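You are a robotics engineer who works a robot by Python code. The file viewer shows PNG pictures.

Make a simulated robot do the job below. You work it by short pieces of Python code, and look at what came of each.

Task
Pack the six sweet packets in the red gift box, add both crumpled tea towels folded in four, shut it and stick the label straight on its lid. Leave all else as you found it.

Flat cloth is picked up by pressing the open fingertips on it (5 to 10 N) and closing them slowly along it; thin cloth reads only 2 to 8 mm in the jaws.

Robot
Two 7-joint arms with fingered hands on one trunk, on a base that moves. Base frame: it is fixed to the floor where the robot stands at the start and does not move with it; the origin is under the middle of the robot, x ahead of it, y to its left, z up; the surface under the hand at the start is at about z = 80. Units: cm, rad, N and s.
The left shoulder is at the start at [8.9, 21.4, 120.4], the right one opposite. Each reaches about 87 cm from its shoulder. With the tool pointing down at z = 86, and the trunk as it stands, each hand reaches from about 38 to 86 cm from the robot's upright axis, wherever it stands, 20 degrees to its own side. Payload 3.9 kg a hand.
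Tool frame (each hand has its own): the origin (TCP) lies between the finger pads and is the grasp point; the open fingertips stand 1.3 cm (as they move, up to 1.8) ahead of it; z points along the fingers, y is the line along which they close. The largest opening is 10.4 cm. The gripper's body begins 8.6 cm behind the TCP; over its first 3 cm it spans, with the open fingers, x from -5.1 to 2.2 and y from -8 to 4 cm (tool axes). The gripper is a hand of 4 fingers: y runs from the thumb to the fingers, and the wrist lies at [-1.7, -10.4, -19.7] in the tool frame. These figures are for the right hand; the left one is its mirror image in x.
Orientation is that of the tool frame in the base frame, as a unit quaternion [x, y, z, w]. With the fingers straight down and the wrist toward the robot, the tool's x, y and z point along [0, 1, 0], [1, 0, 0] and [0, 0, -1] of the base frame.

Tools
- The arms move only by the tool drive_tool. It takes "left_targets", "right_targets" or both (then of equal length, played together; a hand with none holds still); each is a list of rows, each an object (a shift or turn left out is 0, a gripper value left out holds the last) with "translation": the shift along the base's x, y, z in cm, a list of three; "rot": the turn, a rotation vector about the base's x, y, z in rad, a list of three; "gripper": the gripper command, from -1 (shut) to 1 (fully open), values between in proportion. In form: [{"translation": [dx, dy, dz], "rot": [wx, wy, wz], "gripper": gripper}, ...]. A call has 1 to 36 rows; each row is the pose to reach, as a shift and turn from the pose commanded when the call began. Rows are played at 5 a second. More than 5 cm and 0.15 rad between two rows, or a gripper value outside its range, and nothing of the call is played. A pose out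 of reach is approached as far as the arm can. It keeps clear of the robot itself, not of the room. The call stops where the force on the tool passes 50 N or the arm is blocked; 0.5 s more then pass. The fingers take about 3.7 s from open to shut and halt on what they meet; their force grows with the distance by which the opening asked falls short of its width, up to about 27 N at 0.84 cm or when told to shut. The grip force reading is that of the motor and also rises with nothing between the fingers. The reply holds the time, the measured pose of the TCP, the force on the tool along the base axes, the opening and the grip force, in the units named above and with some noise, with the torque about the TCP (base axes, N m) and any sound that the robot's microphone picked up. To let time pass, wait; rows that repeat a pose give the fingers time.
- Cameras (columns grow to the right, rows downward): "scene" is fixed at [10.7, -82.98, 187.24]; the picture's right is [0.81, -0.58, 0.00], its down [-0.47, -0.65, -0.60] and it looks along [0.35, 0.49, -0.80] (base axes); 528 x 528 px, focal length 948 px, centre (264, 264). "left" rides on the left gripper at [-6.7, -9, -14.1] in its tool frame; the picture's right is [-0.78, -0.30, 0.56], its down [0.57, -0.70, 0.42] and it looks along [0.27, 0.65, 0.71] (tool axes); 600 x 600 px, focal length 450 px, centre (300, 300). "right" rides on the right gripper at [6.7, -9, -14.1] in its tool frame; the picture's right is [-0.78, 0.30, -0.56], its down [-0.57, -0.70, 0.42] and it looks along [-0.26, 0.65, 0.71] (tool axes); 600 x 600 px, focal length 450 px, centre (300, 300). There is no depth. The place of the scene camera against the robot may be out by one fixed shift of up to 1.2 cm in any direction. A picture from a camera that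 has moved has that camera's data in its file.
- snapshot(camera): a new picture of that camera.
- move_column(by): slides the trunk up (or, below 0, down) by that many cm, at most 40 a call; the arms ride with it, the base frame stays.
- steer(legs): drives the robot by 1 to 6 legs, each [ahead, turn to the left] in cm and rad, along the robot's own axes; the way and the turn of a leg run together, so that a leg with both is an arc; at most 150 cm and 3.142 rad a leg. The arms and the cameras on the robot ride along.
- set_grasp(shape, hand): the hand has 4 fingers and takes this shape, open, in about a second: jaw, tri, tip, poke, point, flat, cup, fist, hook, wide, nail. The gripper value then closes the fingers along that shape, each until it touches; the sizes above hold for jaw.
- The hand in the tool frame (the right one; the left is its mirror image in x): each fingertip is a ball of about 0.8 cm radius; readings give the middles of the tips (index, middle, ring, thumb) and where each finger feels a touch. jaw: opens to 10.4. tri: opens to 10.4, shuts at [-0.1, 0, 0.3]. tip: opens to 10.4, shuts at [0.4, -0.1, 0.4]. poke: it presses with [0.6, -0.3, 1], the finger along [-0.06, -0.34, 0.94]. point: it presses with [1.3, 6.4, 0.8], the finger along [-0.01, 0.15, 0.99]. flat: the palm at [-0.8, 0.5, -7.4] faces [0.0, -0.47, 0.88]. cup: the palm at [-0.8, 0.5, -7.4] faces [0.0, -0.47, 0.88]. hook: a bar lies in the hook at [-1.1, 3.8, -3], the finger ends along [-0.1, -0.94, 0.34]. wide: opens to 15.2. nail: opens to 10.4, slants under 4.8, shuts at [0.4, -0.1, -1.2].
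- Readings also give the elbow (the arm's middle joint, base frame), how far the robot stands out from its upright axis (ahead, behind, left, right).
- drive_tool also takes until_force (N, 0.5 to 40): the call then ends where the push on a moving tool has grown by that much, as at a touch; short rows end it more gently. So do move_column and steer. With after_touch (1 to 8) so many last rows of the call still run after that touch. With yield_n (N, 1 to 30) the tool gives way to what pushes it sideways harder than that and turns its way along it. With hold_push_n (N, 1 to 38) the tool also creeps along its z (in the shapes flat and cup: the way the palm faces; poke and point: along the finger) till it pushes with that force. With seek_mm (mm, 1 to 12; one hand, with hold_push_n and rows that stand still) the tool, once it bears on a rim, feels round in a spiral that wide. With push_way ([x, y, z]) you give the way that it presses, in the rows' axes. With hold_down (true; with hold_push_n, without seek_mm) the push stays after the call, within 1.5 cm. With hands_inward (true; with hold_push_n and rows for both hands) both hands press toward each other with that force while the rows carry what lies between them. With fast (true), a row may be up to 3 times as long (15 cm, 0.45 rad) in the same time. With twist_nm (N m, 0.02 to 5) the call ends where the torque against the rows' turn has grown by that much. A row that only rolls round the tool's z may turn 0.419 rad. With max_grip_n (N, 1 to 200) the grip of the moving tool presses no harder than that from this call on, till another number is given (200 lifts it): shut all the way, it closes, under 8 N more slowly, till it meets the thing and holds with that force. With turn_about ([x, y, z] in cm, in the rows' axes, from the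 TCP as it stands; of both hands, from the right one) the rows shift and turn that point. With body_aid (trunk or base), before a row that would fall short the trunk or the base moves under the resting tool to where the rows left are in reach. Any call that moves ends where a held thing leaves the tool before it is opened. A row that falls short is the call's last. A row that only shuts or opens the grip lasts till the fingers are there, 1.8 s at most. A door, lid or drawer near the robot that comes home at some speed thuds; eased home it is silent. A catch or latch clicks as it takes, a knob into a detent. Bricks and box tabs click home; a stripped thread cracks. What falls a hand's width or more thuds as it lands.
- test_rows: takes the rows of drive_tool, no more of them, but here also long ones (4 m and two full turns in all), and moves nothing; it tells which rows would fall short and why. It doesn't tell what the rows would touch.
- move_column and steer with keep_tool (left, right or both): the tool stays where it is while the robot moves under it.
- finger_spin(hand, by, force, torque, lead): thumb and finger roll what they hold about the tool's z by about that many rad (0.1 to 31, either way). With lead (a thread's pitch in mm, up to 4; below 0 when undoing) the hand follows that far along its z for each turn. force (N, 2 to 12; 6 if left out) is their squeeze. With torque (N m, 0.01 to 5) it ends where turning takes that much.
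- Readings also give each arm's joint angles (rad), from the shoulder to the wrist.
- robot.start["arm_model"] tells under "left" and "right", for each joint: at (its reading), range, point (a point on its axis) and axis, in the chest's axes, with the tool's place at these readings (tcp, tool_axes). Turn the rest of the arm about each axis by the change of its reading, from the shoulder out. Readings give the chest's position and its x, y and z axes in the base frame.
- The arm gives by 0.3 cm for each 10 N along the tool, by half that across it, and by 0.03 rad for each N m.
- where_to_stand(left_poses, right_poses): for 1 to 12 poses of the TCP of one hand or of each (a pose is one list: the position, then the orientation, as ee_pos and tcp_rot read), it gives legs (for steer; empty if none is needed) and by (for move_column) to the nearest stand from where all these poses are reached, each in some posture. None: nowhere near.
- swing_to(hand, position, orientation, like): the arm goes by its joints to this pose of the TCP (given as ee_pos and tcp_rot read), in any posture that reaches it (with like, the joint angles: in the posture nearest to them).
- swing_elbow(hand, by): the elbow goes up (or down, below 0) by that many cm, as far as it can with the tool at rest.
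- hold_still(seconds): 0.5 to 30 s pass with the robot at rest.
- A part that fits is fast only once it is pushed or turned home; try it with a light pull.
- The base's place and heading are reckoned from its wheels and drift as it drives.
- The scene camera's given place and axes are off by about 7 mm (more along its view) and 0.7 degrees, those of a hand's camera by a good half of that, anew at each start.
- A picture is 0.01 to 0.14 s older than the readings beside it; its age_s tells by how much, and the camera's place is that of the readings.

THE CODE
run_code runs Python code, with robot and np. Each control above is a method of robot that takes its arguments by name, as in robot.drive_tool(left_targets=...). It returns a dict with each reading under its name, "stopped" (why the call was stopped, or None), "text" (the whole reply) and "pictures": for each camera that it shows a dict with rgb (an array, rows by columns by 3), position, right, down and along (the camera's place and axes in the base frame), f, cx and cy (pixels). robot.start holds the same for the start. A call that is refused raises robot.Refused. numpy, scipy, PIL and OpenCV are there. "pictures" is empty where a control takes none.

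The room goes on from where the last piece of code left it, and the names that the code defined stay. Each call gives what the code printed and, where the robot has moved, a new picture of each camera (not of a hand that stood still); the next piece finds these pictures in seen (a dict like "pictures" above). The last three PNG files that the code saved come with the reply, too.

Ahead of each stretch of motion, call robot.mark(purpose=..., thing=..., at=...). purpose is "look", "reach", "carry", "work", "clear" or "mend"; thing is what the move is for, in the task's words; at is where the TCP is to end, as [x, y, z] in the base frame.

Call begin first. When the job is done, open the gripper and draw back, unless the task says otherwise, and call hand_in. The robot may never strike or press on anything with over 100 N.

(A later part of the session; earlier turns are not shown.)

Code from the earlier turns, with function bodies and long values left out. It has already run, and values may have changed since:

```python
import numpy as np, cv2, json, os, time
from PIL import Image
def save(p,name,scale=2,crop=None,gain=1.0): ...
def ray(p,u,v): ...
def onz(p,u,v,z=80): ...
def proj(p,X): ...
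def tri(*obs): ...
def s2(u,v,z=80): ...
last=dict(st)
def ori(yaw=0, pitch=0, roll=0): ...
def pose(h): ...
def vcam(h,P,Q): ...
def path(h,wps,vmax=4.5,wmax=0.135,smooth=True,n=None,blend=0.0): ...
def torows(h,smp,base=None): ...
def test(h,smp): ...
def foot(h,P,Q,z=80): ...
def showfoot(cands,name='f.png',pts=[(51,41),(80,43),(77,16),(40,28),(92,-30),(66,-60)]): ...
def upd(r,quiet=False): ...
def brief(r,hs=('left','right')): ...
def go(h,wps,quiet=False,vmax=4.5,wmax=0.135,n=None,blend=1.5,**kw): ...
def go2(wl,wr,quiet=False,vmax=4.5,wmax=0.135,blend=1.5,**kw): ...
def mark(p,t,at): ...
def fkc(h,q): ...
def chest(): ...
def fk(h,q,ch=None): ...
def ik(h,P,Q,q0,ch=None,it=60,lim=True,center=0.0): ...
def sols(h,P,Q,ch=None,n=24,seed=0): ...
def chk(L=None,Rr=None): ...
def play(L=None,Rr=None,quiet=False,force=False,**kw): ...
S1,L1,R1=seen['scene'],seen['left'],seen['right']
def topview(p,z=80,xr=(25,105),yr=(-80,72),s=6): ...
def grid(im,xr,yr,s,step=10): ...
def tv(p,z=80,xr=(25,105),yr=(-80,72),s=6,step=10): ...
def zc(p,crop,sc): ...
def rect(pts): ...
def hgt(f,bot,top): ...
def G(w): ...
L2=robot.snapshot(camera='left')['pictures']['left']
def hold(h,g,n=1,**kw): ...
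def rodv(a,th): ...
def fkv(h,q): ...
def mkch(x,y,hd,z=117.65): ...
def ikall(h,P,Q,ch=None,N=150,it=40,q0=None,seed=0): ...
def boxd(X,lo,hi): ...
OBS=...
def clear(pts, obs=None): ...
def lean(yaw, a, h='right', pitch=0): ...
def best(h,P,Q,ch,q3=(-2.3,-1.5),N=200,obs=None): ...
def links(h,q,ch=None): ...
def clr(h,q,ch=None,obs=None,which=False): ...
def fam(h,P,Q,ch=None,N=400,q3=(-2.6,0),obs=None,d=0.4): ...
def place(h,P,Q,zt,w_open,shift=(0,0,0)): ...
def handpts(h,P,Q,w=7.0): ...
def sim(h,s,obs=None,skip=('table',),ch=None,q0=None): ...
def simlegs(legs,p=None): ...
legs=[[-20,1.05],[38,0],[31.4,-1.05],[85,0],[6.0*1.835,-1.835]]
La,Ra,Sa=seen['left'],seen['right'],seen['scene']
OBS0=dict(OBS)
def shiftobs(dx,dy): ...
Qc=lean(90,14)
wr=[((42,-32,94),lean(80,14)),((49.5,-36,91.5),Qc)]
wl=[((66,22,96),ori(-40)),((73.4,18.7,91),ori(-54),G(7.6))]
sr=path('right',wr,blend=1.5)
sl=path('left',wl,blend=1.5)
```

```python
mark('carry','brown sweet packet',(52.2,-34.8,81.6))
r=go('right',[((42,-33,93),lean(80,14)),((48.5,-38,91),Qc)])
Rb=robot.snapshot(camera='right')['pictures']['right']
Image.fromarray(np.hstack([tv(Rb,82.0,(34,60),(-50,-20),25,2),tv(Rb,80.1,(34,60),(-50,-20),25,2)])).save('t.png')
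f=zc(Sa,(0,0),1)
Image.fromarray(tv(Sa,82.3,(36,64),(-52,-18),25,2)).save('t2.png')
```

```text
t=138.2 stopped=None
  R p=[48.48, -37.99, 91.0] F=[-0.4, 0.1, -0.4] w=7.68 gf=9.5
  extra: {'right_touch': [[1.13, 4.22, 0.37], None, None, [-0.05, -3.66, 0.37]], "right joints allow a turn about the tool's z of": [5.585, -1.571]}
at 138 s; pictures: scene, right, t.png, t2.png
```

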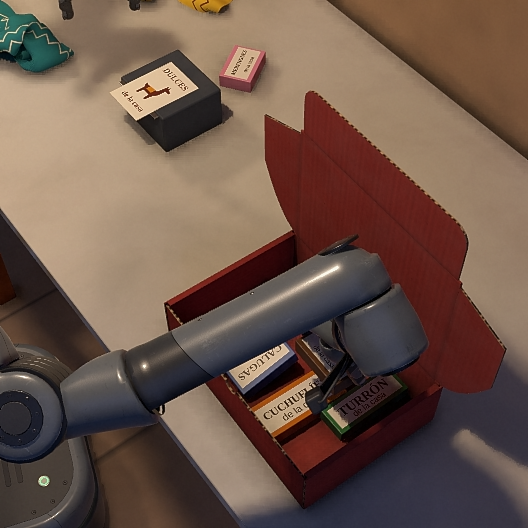

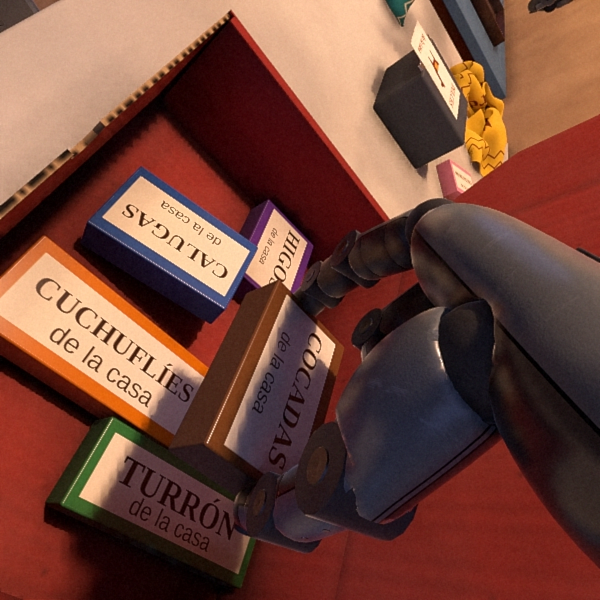

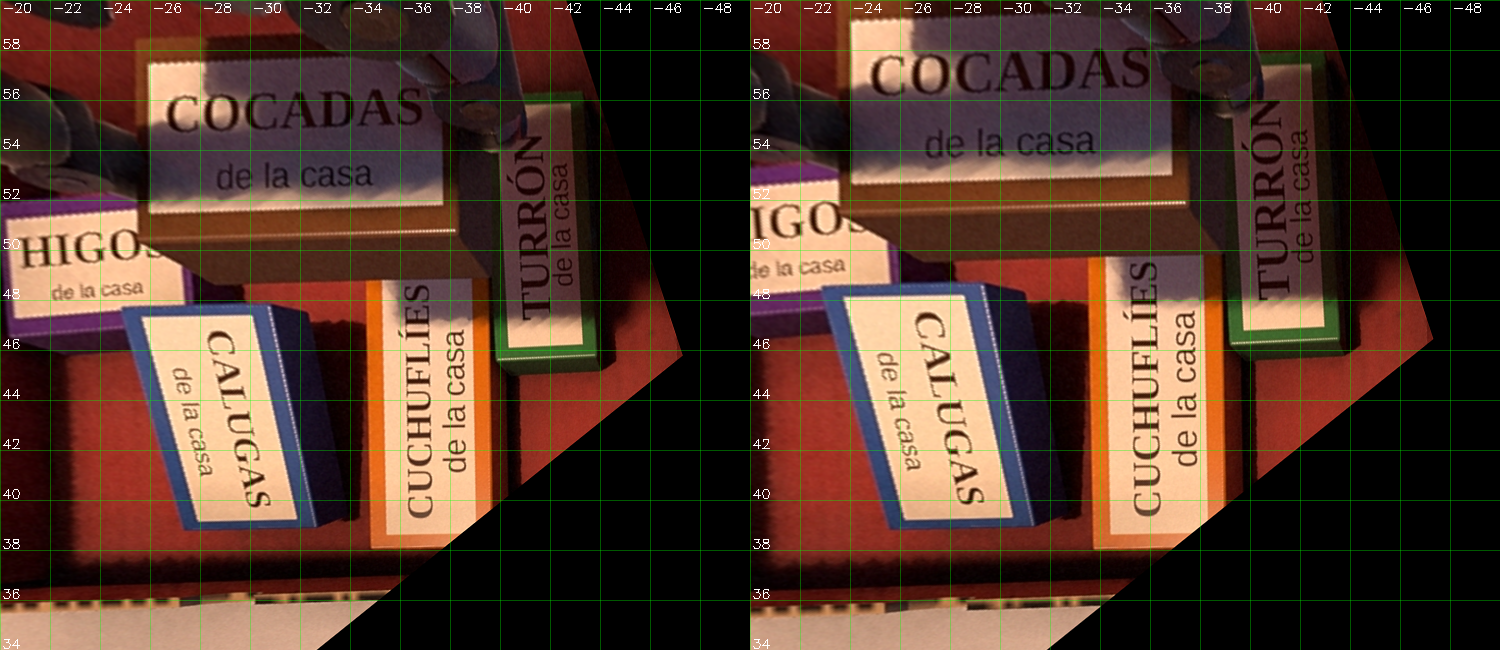

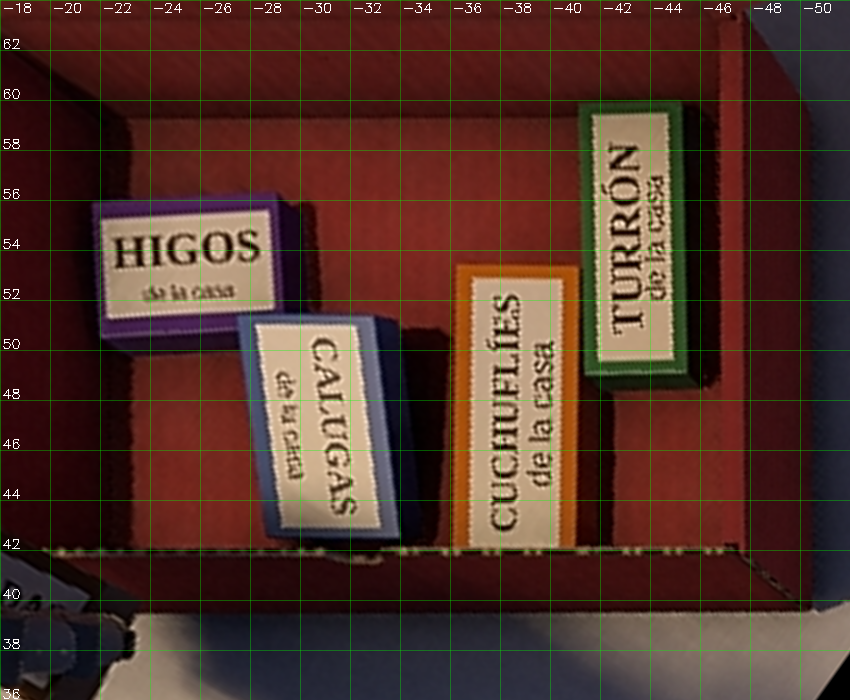

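```python
Qc2=lean(89.5,17)
w=[((52.0,-34.2,89),Qc2),((53.1,-33.7,85.5),Qc2),((53.2,-33.7,83.8),Qc2)]
s=path('right',w,blend=0.8,vmax=3.2);sim('right',s,skip=('table','box'))
r=play(Rr=s)
r=go('right',[((53.2,-33.7,81.2),Qc2)],vmax=0.7,until_force=2.5)
```

```text
sim: n=5 ikfail=0 arm 1.5 (lid4 row 4) hand -0.8 (lid row 4) qend=[ 0.56  0.79 -0.18  1.26  1.52 -1.6  -1.78]
t=140.3 stopped=None
  R p=[53.25, -33.75, 83.8] F=[-0.4, 0.0, -0.5] w=7.68 gf=10.9
  extra: {'right_touch': [[1.14, 4.22, 0.32], None, None, [0.01, -3.67, 0.31]], "right joints allow a turn about the tool's z of": [5.236, -1.745]}
t=141.8 stopped=stopped in row 5 (right hand): the force on the tool changed by as much as was asked; the commanded pose now lies on the row's line, as far along as the tool got
  R p=[53.2, -33.73, 82.33] F=[-0.2, 0.5, -0.3] w=7.62 gf=9.7
  extra: {'right_touch': [[1.11, 4.12, 0.4], None, None, [-0.02, -3.78, 0.27]], "right joints allow a turn about the tool's z of": [5.236, -1.745], 'stopped in row 5 (right hand)': "the force on the tool changed by as much as was asked; the commanded pose now lies on the row's line, as far along as the tool got"}
at 142 s; pictures: scene, right
```

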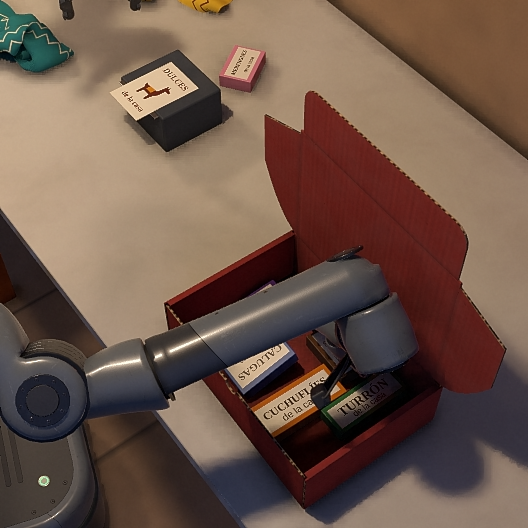

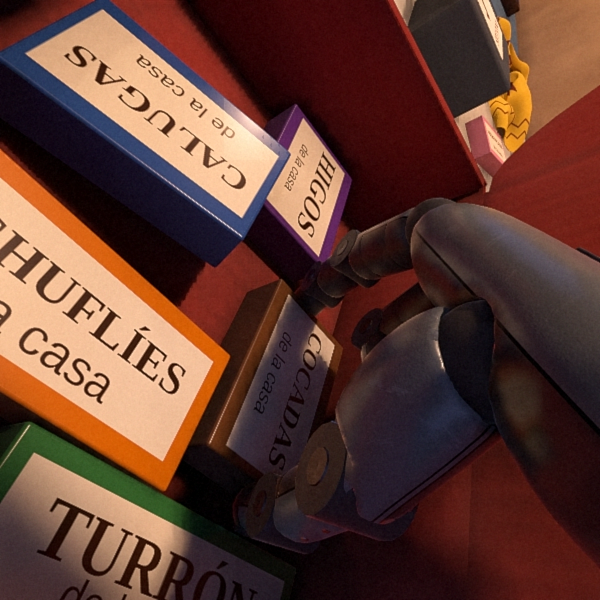

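```python
P,Q=pose('right')
r=play(Rr=[(P+[-0.1,0.2,0],Q,G(8.5)),(P+[-0.1,0.3,0],Q,G(8.5)),(P+[-0.1,0.3,0.1],Q,G(8.5))])
mark('mend','blue sweet packet',(43.6,-33.3,83))
Qn=lean(90,14,pitch=-5)
w=[((52.9,-33.3,86),Q),((48,-31.5,87),Qn),((43.6,-30.2,86),Qn),((43.6,-30.2,83.0),Qn)]
s=path('right',w,blend=0.7,vmax=3.0);sim('right',s,skip=('table','box'))
r=play(Rr=s)
r=go('right',[((43.6,-33.2,83.0),Qn)],vmax=0.8,until_force=4)
```

```text
t=142.9 stopped=None
  R p=[53.11, -33.47, 82.39] F=[-0.3, 0.4, -0.1] w=8.29 gf=0.1
  extra: {"right joints allow a turn about the tool's z of": [5.236, -1.745]}
sim: n=7 ikfail=0 arm 1.7 (lid4 row 0) hand -0.7 (lid row 0) qend=[ 0.17  0.89 -0.08  1.78  1.49 -1.57 -1.59]
t=144.9 stopped=None
  R p=[43.54, -30.17, 82.93] F=[0.0, 0.2, 0.4] w=8.32 gf=0.1
  extra: {"right joints allow a turn about the tool's z of": [2.443, -2.094]}
t=146.7 stopped=None
  R p=[43.65, -33.21, 83.05] F=[-0.4, 0.0, 0.0] w=8.7 gf=0.0
  extra: {"right joints allow a turn about the tool's z of": [2.618, -2.094]}
at 147 s; pictures: scene, right
```

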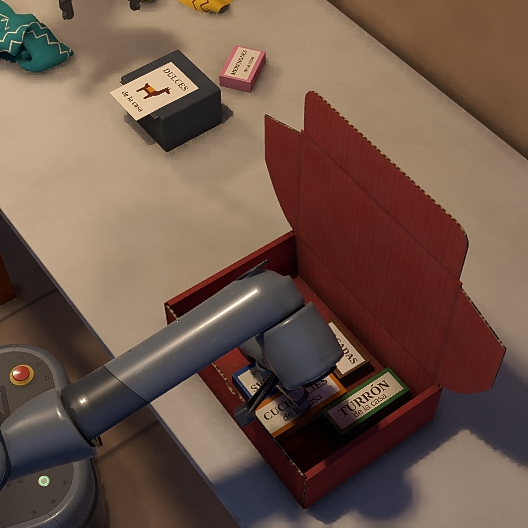

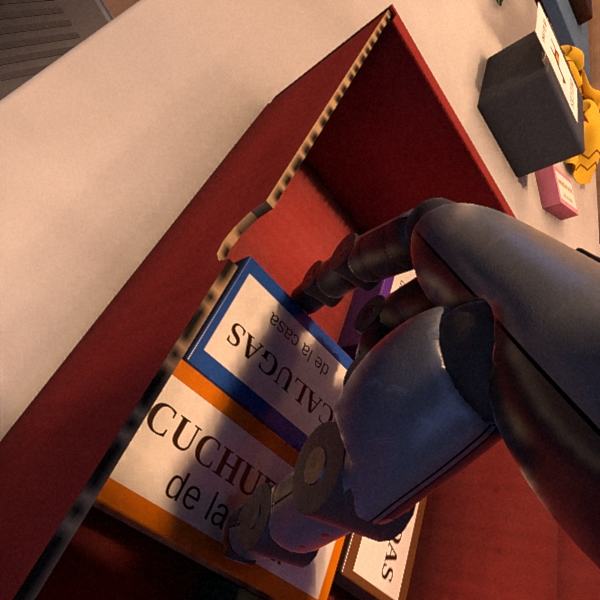

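```python
mark('clear','blue sweet packet',(32,-33,97))
r=go('right',[((43.6,-32.6,85),Qn),((42.5,-32.6,92),Qn),((32,-33,97),lean(45,5))],blend=1)
mark('reach','pink sweet packet',(73.4,18.7,81.4))
Ph=(71,20,96);Qk=ori(-54)
q,m,pts=ikall('left',Ph,Qk,q0=[1.28,1.09,-1.69,1.54,1.58,-0.39,0.05]);print(q,pts[0,3])
r=upd(robot.swing_to(hand='left',position=list(map(float,Ph)),orientation=[float(x) for x in Qk.as_quat()],like=[float(x) for x in q[0]]))
print(last['left_joint angles'])
Lb=robot.snapshot(camera='left')['pictures']['left']
Image.fromarray(tv(Lb,81.8,(62,86),(6,30),30,2)).save('t.png')
```

```text
t=149.2 stopped=None
  R p=[31.93, -33.0, 97.06] F=[0.1, 0.2, 0.0] w=8.32 gf=0.0
  extra: {"right joints allow a turn about the tool's z of": [0.698, -2.793]}
[[ 1.51  1.36 -1.64  1.82  1.69 -0.61  0.07]] [ 40.65  51.7  125.43]
t=154.5 stopped=None
  L p=[71.03, 20.03, 96.01] F=[0.3, -0.2, -0.1] w=7.97 gf=0.1
  R p=[32.01, -33.03, 97.06] F=[-0.2, 0.3, -0.2] w=8.32 gf=0.0
[1.442, 1.361, -1.555, 1.82, 1.667, -0.644, 0.072]
at 155 s; pictures: scene, right, left, t.png
```

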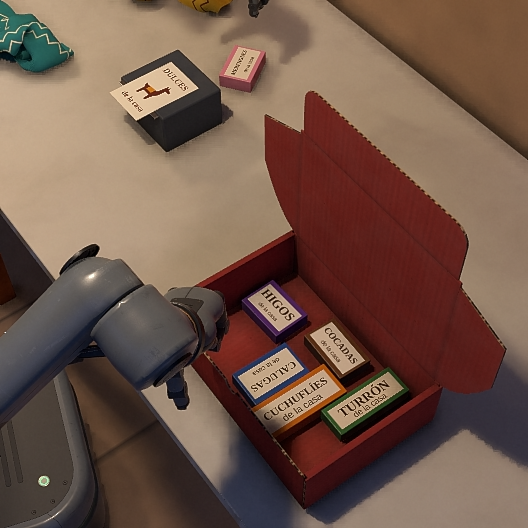

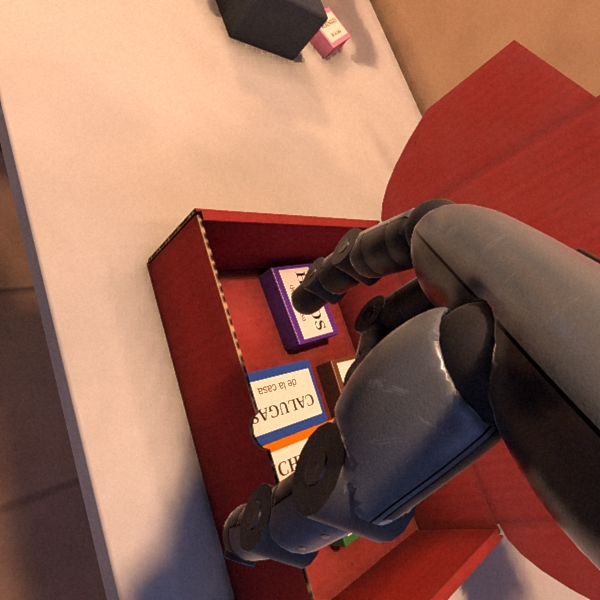

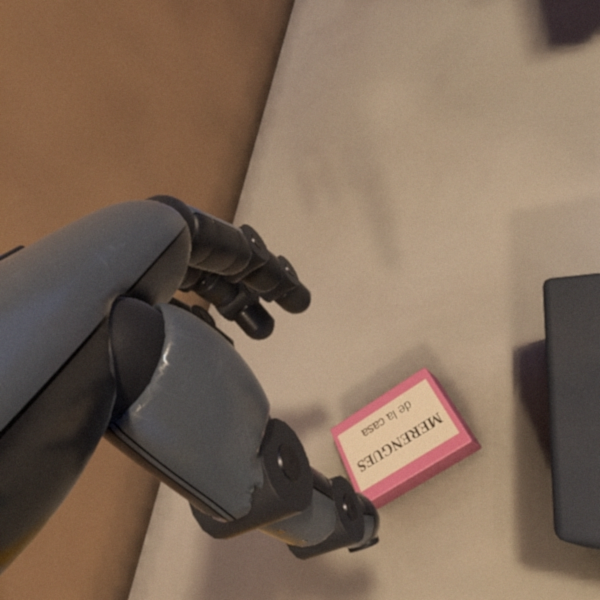

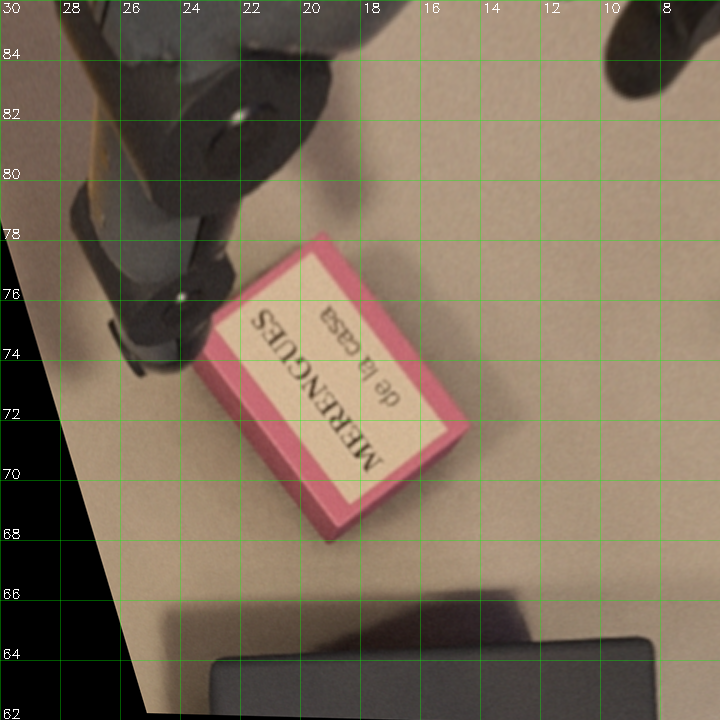

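```python
Qk=ori(-53.5)
r=go('left',[((72.6,18.4,86),Qk,G(7.4)),((72.6,18.4,81.45),Qk,G(7.4))],vmax=3.6,blend=1)
r=hold('left',-1,1,max_grip_n=9)
print(last.get('left_touch'))
assert 4.6<last['left_gripper_width']<5.7
mark('carry','pink sweet packet',(42,-25.4,81.8))
w=[((72.6,18.2,86),Qk),((68,13,93),ori(-42)),((52,-3,94),ori(5))]
s=path('left',w,blend=1.5,vmax=4);a,b=sim('left',s);ok,t=chk(L=s);print(t)
ch=mkch(3.94,15.3,-35.4);fam('left',(42,-25.5,81.8),ori(0),ch,q3=(-2.3,1))
```

```text
t=156.1 stopped=None
  L p=[72.56, 18.33, 81.7] F=[0.4, -0.1, 2.7] w=7.36 gf=0.1
  extra: {'left_touch': [None, [1.26, 4.51, 1.32], None, None], "left joints allow a turn about the tool's z of": [0.0, 0.0]}
t=158.4 stopped=None
  L p=[72.57, 18.33, 81.68] F=[0.5, -0.7, 3.1] w=4.86 gf=9.5
  extra: {'left_mean force': [0.59, -0.74, 3.11], 'left_touch': [[-1.08, 2.73, 0.71], [1.09, 2.49, 0.38], [3.15, 2.41, -0.01], [-0.01, -3.01, 0.36]], 'right_mean force': [-0.21, 0.12, 0.0], "left joints allow a turn about the tool's z of": [0.0, 0.0]}
[[-1.08, 2.73, 0.71], [1.09, 2.49, 0.38], [3.15, 2.41, -0.01], [-0.01, -3.01, 0.36]]
sim: n=11 ikfail=0 arm 8.9 (holder4 row 0) hand 4.3 (holder row 3) qend=[ 1.48  0.59 -1.52  2.    0.9  -1.66  2.11]
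every row is in reach
left fingertips at the last pose, as now bent (base frame): [[55.2, -3.7, 93.3], [55.0, -1.6, 93.5], [54.7, 0.5, 93.8], [48.5, -3.3, 93.5]]
   [ 2.04 -0.09 -2.25  1.43  1.65 -1.    2.47] m0.31 c5.3 box4 [ 34.15   1.2  126.18]
   [ 1.56  0.14 -1.82  1.42  1.08 -1.46  2.37] m0.54 c5.3 box4 [ 42.87   5.99 116.42]
   [ 1.2   0.12 -1.48  1.37  0.66 -1.7   2.16] m0.31 c5.3 box4 [ 42.51   9.   107.21]
   [ 0.93  0.   -1.21  1.28  0.25 -1.79  1.91] m0.22 c5.3 box4 [ 38.21  10.42 100.65]
   [ 0.72 -0.18 -0.95  1.18 -0.15 -1.77  1.68] m0.23 c5.3 box4 [32.32 10.57 97.04]
   [ 1.94 -0.06 -2.22  1.03 -1.39  1.09 -1.08] m0.34 c5.3 box4 [ 35.95   1.58 123.99]
   [ 1.72  0.06 -1.88  1.04 -1.8   1.3  -1.09] m0.46 c5.3 box4 [ 40.14   3.66 120.  ]
   [ 1.47  0.12 -1.53  1.07 -2.21  1.51 -1.18] m0.49 c5.3 box4 [ 42.5    6.05 114.38]
   [ 1.17  0.09 -1.14  1.14 -2.68  1.7  -1.37] m0.18 c5.3 box4 [ 41.97   8.63 107.  ]
   [ 0.73 -0.15 -0.63  1.28  2.84  1.79 -1.79] m0.02 c5.3 box4 [33.89 10.8  97.56]
   [ 0.52 -0.38 -0.4   1.34  2.44  1.69 -2.02] m0.02 c5.3 box4 [26.54 10.43 95.61]
at 158 s; pictures: scene, left
```

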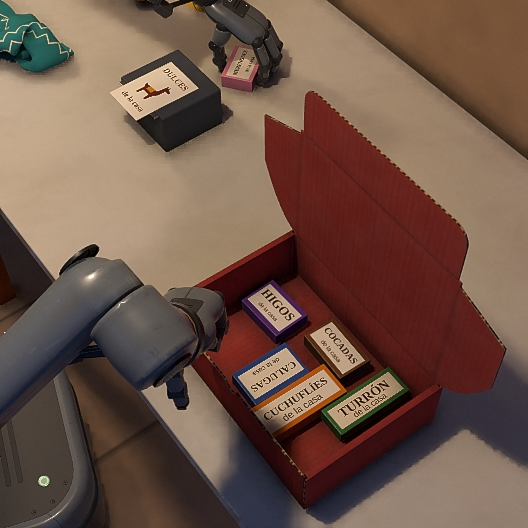

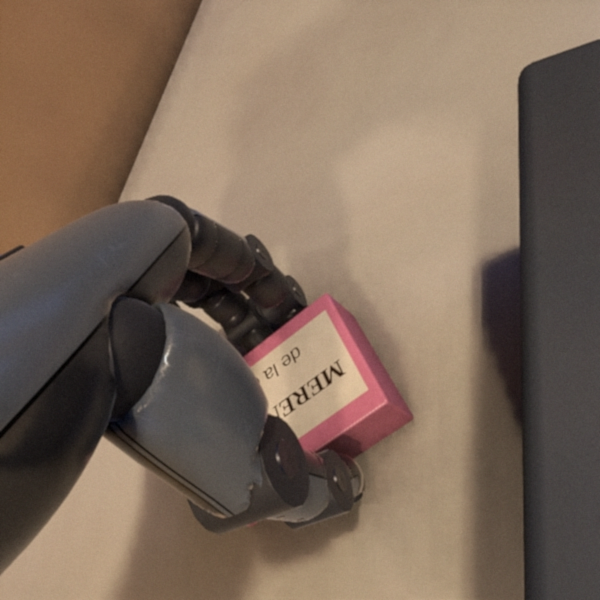

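```python
w=[((72.6,18.2,86),Qk),((67,12,93),ori(-40)),((48.5,-3,94),ori(15))]
r=go('left',w,vmax=4)
r=upd(robot.steer(legs=[[0,-0.36]]));print(last['robot x, y, heading'])
r=go('left',[((41.8,-25.2,92),ori(0.5))],vmax=3.5)
Lb=robot.snapshot(camera='left')['pictures']['left']
Image.fromarray(np.hstack([tv(Lb,82.3,(32,58),(-40,-14),25,2),tv(Lb,88,(32,58),(-40,-14),25,2)])).save('t.png')
print(last['left_joint angles'])
```

```text
t=161.5 stopped=None
  L p=[48.49, -3.0, 93.79] F=[0.0, 0.0, -0.4] w=4.83 gf=9.3
  extra: {'left_touch': [[-1.03, 2.54, 0.39], [1.11, 2.31, 0.35], [3.24, 2.34, 0.02], [-0.01, -2.96, 0.36]], "left joints allow a turn about the tool's z of": [1.745, -0.698]}
t=163.6 stopped=None
  L p=[39.14, -17.57, 93.78] F=[0.1, -0.3, -0.5] w=4.83 gf=9.3
  R p=[13.01, -39.85, 97.07] F=[0.0, 0.5, 0.3] w=8.32 gf=0.1
  extra: {'left_touch': [[-1.0, 2.54, 0.38], [1.14, 2.38, 0.29], [3.21, 2.3, -0.02], [-0.03, -2.88, 0.28]]}
[3.86, 15.15, -0.63]
t=164.9 stopped=None
  L p=[41.8, -25.27, 92.03] F=[0.3, -0.4, -0.4] w=4.83 gf=9.2
  extra: {'left_touch': [[-1.01, 2.54, 0.38], [1.05, 2.36, 0.27], [3.18, 2.39, -0.02], [0.02, -2.85, 0.33]], "left joints allow a turn about the tool's z of": [1.745, -1.047]}
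[1.52, 0.279, -1.524, 1.588, 1.011, -1.742, 2.265]
at 165 s; pictures: scene, right, left, t.png
```

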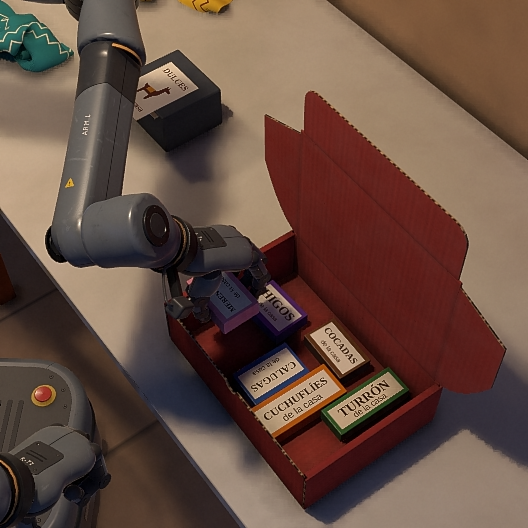

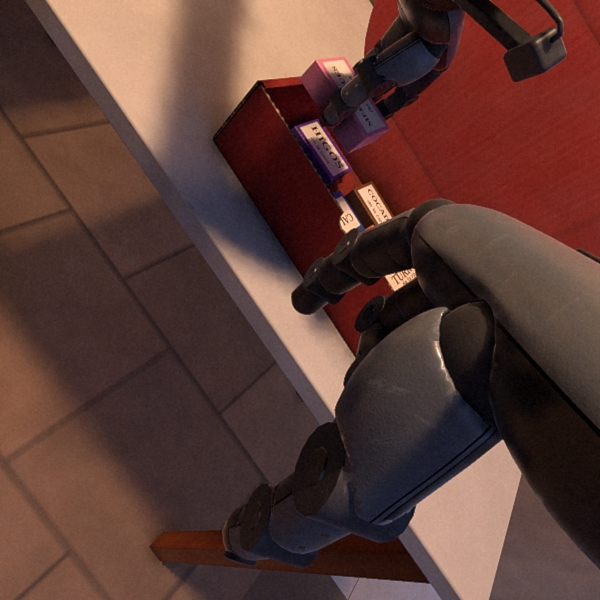

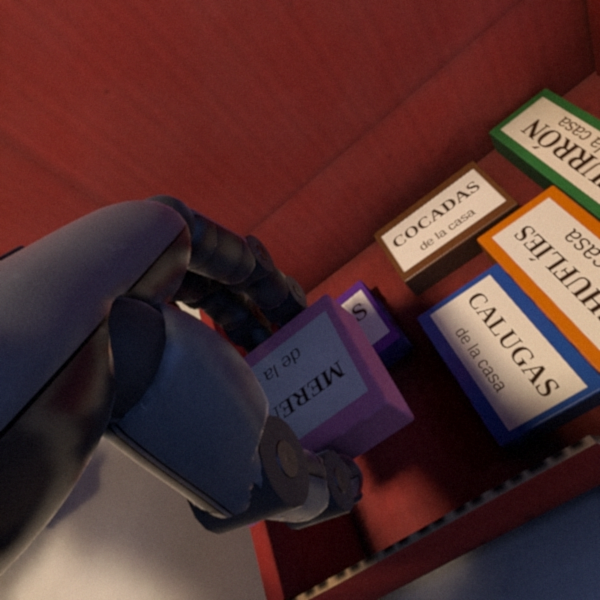

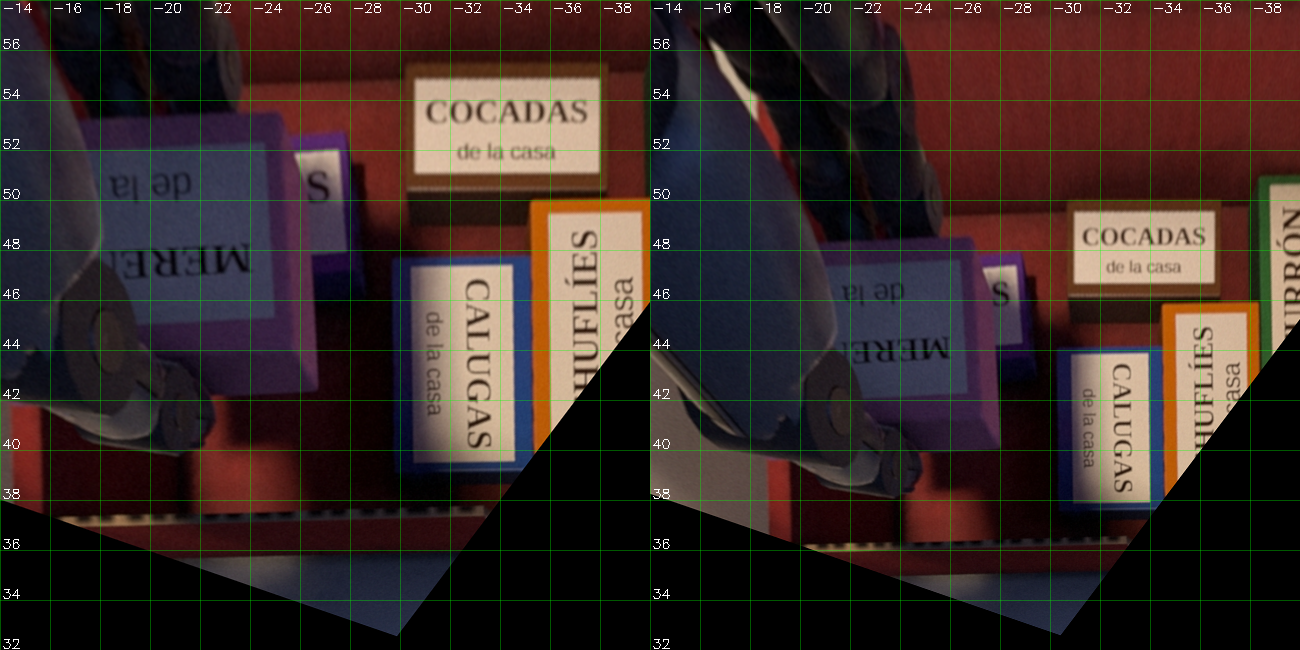

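```python
Qk=ori(1)
r=go('left',[((42.3,-25.8,89),Qk),((42.3,-25.9,83.6),Qk)],blend=0.6,vmax=3.3)
place('left',(42.3,-25.9),Qk,81.8,5.8,(0.25,0,0))
mark('clear','pink sweet packet',(40,-12,97))
r=go('left',[((42.6,-25.9,85),Qk),((42.5,-25.5,91),Qk),((41,-12,97),ori(-15),G(8))],blend=1)
```

```text
t=166.0 stopped=None
  L p=[42.29, -25.91, 83.55] F=[0.2, -0.2, -0.3] w=4.83 gf=8.6
  extra: {'left_touch': [[-0.98, 2.57, 0.46], [1.12, 2.43, 0.36], [3.23, 2.3, -0.08], [-0.01, -2.93, 0.35]], "left joints allow a turn about the tool's z of": [1.745, -0.873]}
t=167.2 stopped=stopped in row 3 (left hand): the force on the tool changed by as much as was asked; the commanded pose now lies on the row's line, as far along as the tool got
  L p=[42.21, -25.9, 83.02] F=[-0.1, -0.7, 0.5] w=4.83 gf=8.9
  extra: {'left_touch': [[-0.99, 2.48, 0.39], [1.14, 2.42, 0.25], [3.23, 2.34, 0.04], [0.01, -2.89, 0.29]], "left joints allow a turn about the tool's z of": [1.745, -0.873], 'stopped in row 3 (left hand)': "the force on the tool changed by as much as was asked; the commanded pose now lies on the row's line, as far along as the tool got"}
t=168.2 stopped=None
  L p=[42.52, -25.83, 83.11] F=[-0.2, -0.2, 0.2] w=5.82 gf=0.0
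  extra: {'left_touch': [None, [1.09, 4.77, 0.22], None, None], "left joints allow a turn about the tool's z of": [1.745, -0.873]}
t=170.2 stopped=None
  L p=[41.0, -12.01, 96.93] F=[-0.1, -0.4, 0.0] w=8.06 gf=0.1
  extra: {"left joints allow a turn about the tool's z of": [4.887, -0.873]}
at 170 s; pictures: scene, left
```

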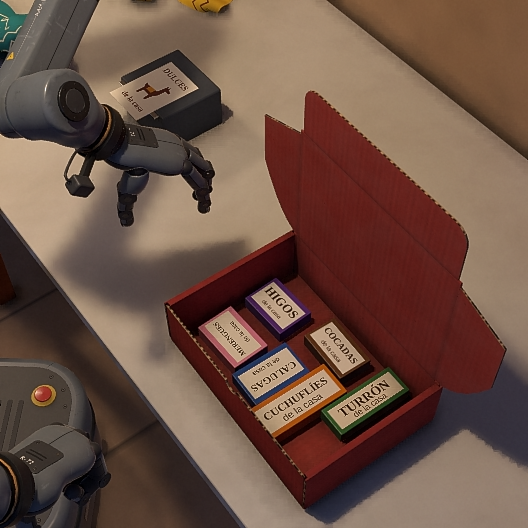

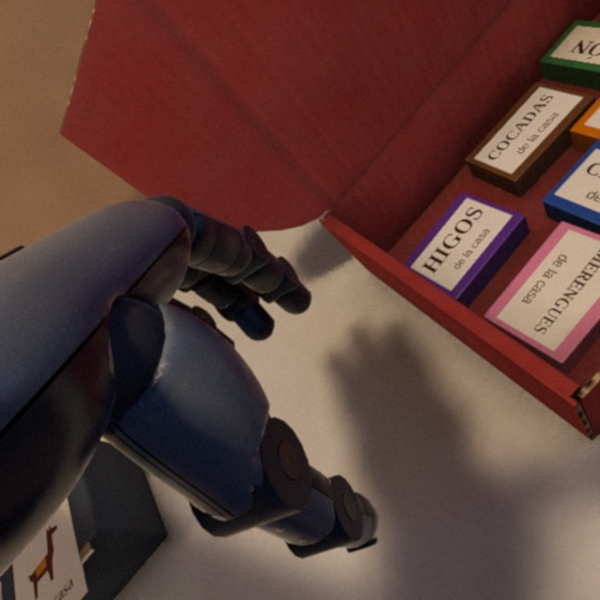

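```python
from scipy.optimize import least_squares,minimize
def endp(legs,p):
    x,y,th=p
    for d,a in legs:
        ch_=d if abs(a)<1e-6 else 2*d/a*np.sin(a/2)
        x+=ch_*np.cos(th+a/2);y+=ch_*np.sin(th+a/2);th+=a
    return np.array([x,y,th])
def basep(): c,A=chest();return (c[0],c[1],np.arctan2(A[1,0],A[0,0]))
def plan2(goal,x0,n=2):
    p=basep();g=np.array([goal[0],goal[1],np.radians(goal[2])])
    f=lambda v:np.r_[(endp(v.reshape(-1,2),p)-g)*[1,1,40]*10,np.sqrt(v[0::2]**2+(v[1::2]*25)**2+1e-6)**0.5*0.3]
    r=least_squares(f,np.array(x0,float).ravel());return r.x.reshape(-1,2)
for x0 in ([[-15,-0.9],[-15,1.5]],[[0,-0.6],[-30,0],[0,1.3]]):
    l=plan2((-6,45,3),x0);print(l,endp(l,basep()))
for p in (L1,La,L2): pass
Image.fromarray(np.hstack([tv(L1,82,(38,62),(32,68),25,2)])).save('t.png')
save(L2,'l.png',4,(200,140,470,300),1.4)
```

```text
[[-37.75  -1.13]
 [  5.37   1.82]] [-6.   45.    0.05]
[[-17.06  -0.73]
 [-22.11   0.53]
 [ 10.04   0.88]] [-6.   45.    0.05]
at 170 s; pictures: t.png, l.png
```

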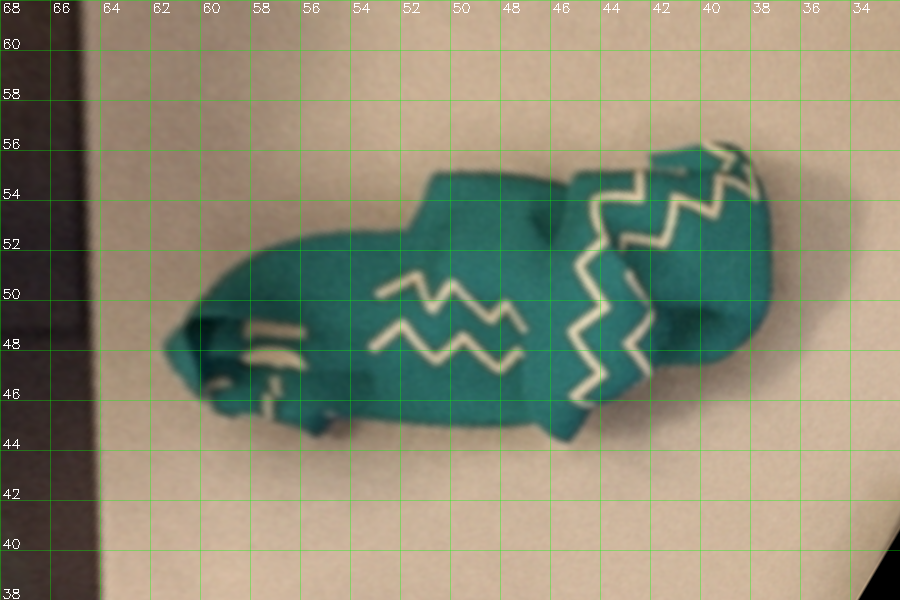

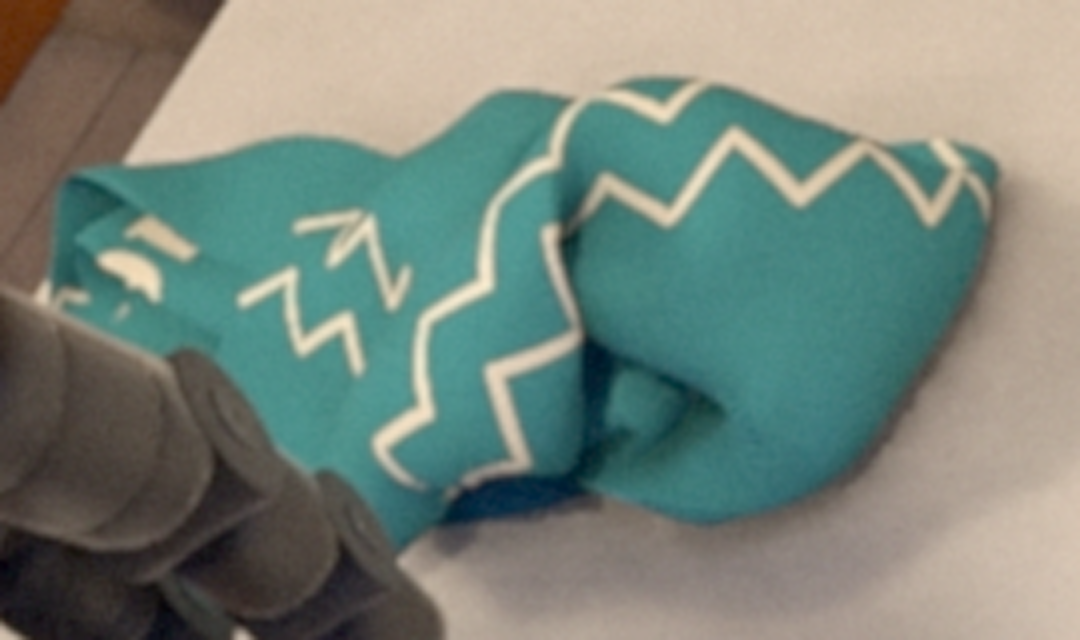

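```python
mark('reach','teal tea towel',(42,47,90))
legs=[[-37.75,-1.13],[5.37,1.82]];o=simlegs(legs)
r=upd(robot.steer(legs=legs));print(last['robot x, y, heading'],last['chest position'],last['left_joint angles'],last['right_joint angles'])
```

```text
-> -9.1 48.5 -101
  -> -6.0 45.0 3
  leg clearance 58.686378758825754
  leg clearance 8.325449317381349
t=177.6 stopped=None
  L p=[39.91, 47.74, 96.96] F=[0.4, -0.2, 0.0] w=8.06 gf=0.1
  R p=[35.74, 8.48, 97.02] F=[-0.2, 0.6, 0.1] w=8.32 gf=0.0
[-6.17, 45.46, 0.051] [-6.06, 45.48, 118.18] [1.48, 0.778, -1.492, 2.3, 0.935, -1.747, 2.203] [-0.284, 0.918, 0.585, 2.246, 1.6, -1.597, -0.756]
at 178 s; pictures: scene, right, left
```

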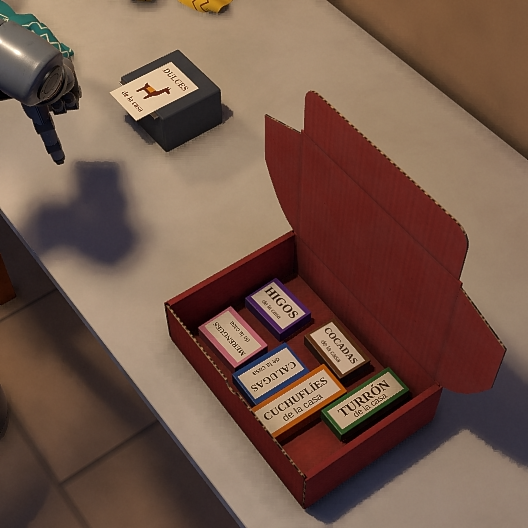

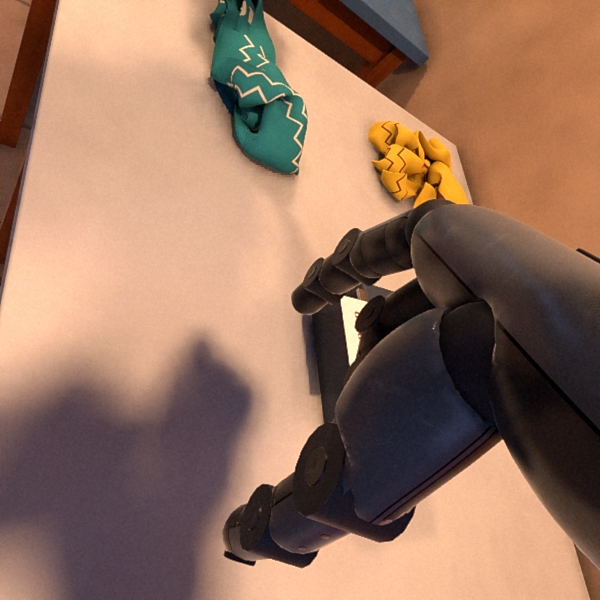

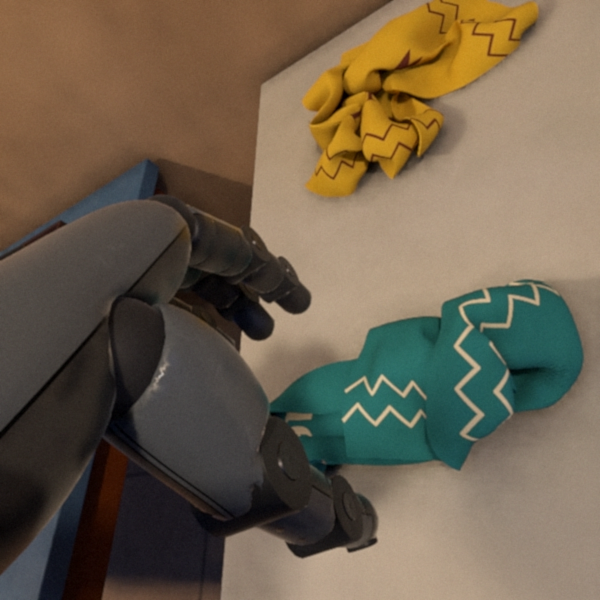

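```python
Lc,Rc,Sc=seen['left'],seen['right'],seen['scene']
def multi(cam,n=6):
    ps=[robot.snapshot(camera=cam)['pictures'][cam] for i in range(n)]
    p=dict(ps[0]);p['rgb']=np.mean([x['rgb'].astype(float) for x in ps],0);return p
def enh(p,name,crop,sc=4,gain=1.2,clip=3.0,ticks=20):
    im=np.asarray(p['rgb'],float)[crop[1]:crop[3],crop[0]:crop[2]]
    im=cv2.resize(im.astype(np.float32),None,fx=sc,fy=sc,interpolation=cv2.INTER_CUBIC)
    bl=cv2.GaussianBlur(im,(0,0),1.5*sc);im=im+0.9*(im-bl)
    im=np.clip(255*(np.clip(im,0,255)/255.)**(1/gain),0,255).astype(np.uint8)
    if clip:
        lab=cv2.cvtColor(im,cv2.COLOR_RGB2LAB);lab[...,0]=cv2.createCLAHE(clip,(4,4)).apply(lab[...,0]);im=cv2.cvtColor(lab,cv2.COLOR_LAB2RGB)
    for u in range(-(-crop[0]//ticks)*ticks,crop[2],ticks):
        x=int((u-crop[0]+0.5)*sc);cv2.line(im,(x,0),(x,8),(255,255,0),1);cv2.putText(im,str(u),(x-12,20),0,0.42,(255,255,0),1)
    for v in range(-(-crop[1]//ticks)*ticks,crop[3],ticks):
        y=int((v-crop[1]+0.5)*sc);cv2.line(im,(0,y),(8,y),(255,255,0),1);cv2.putText(im,str(v),(10,y+4),0,0.42,(255,255,0),1)
    if name: Image.fromarray(im).save(name)
    return im
Lc=multi('left');Rc=multi('right')
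enh(Lc,'l.png',(260,260,600,490),4)
enh(Rc,'r.png',(180,0,340,190),6)
enh(Lc,'l2.png',(290,0,550,210),5)
```

```text
at 178 s; pictures: l.png, r.png, l2.png
```

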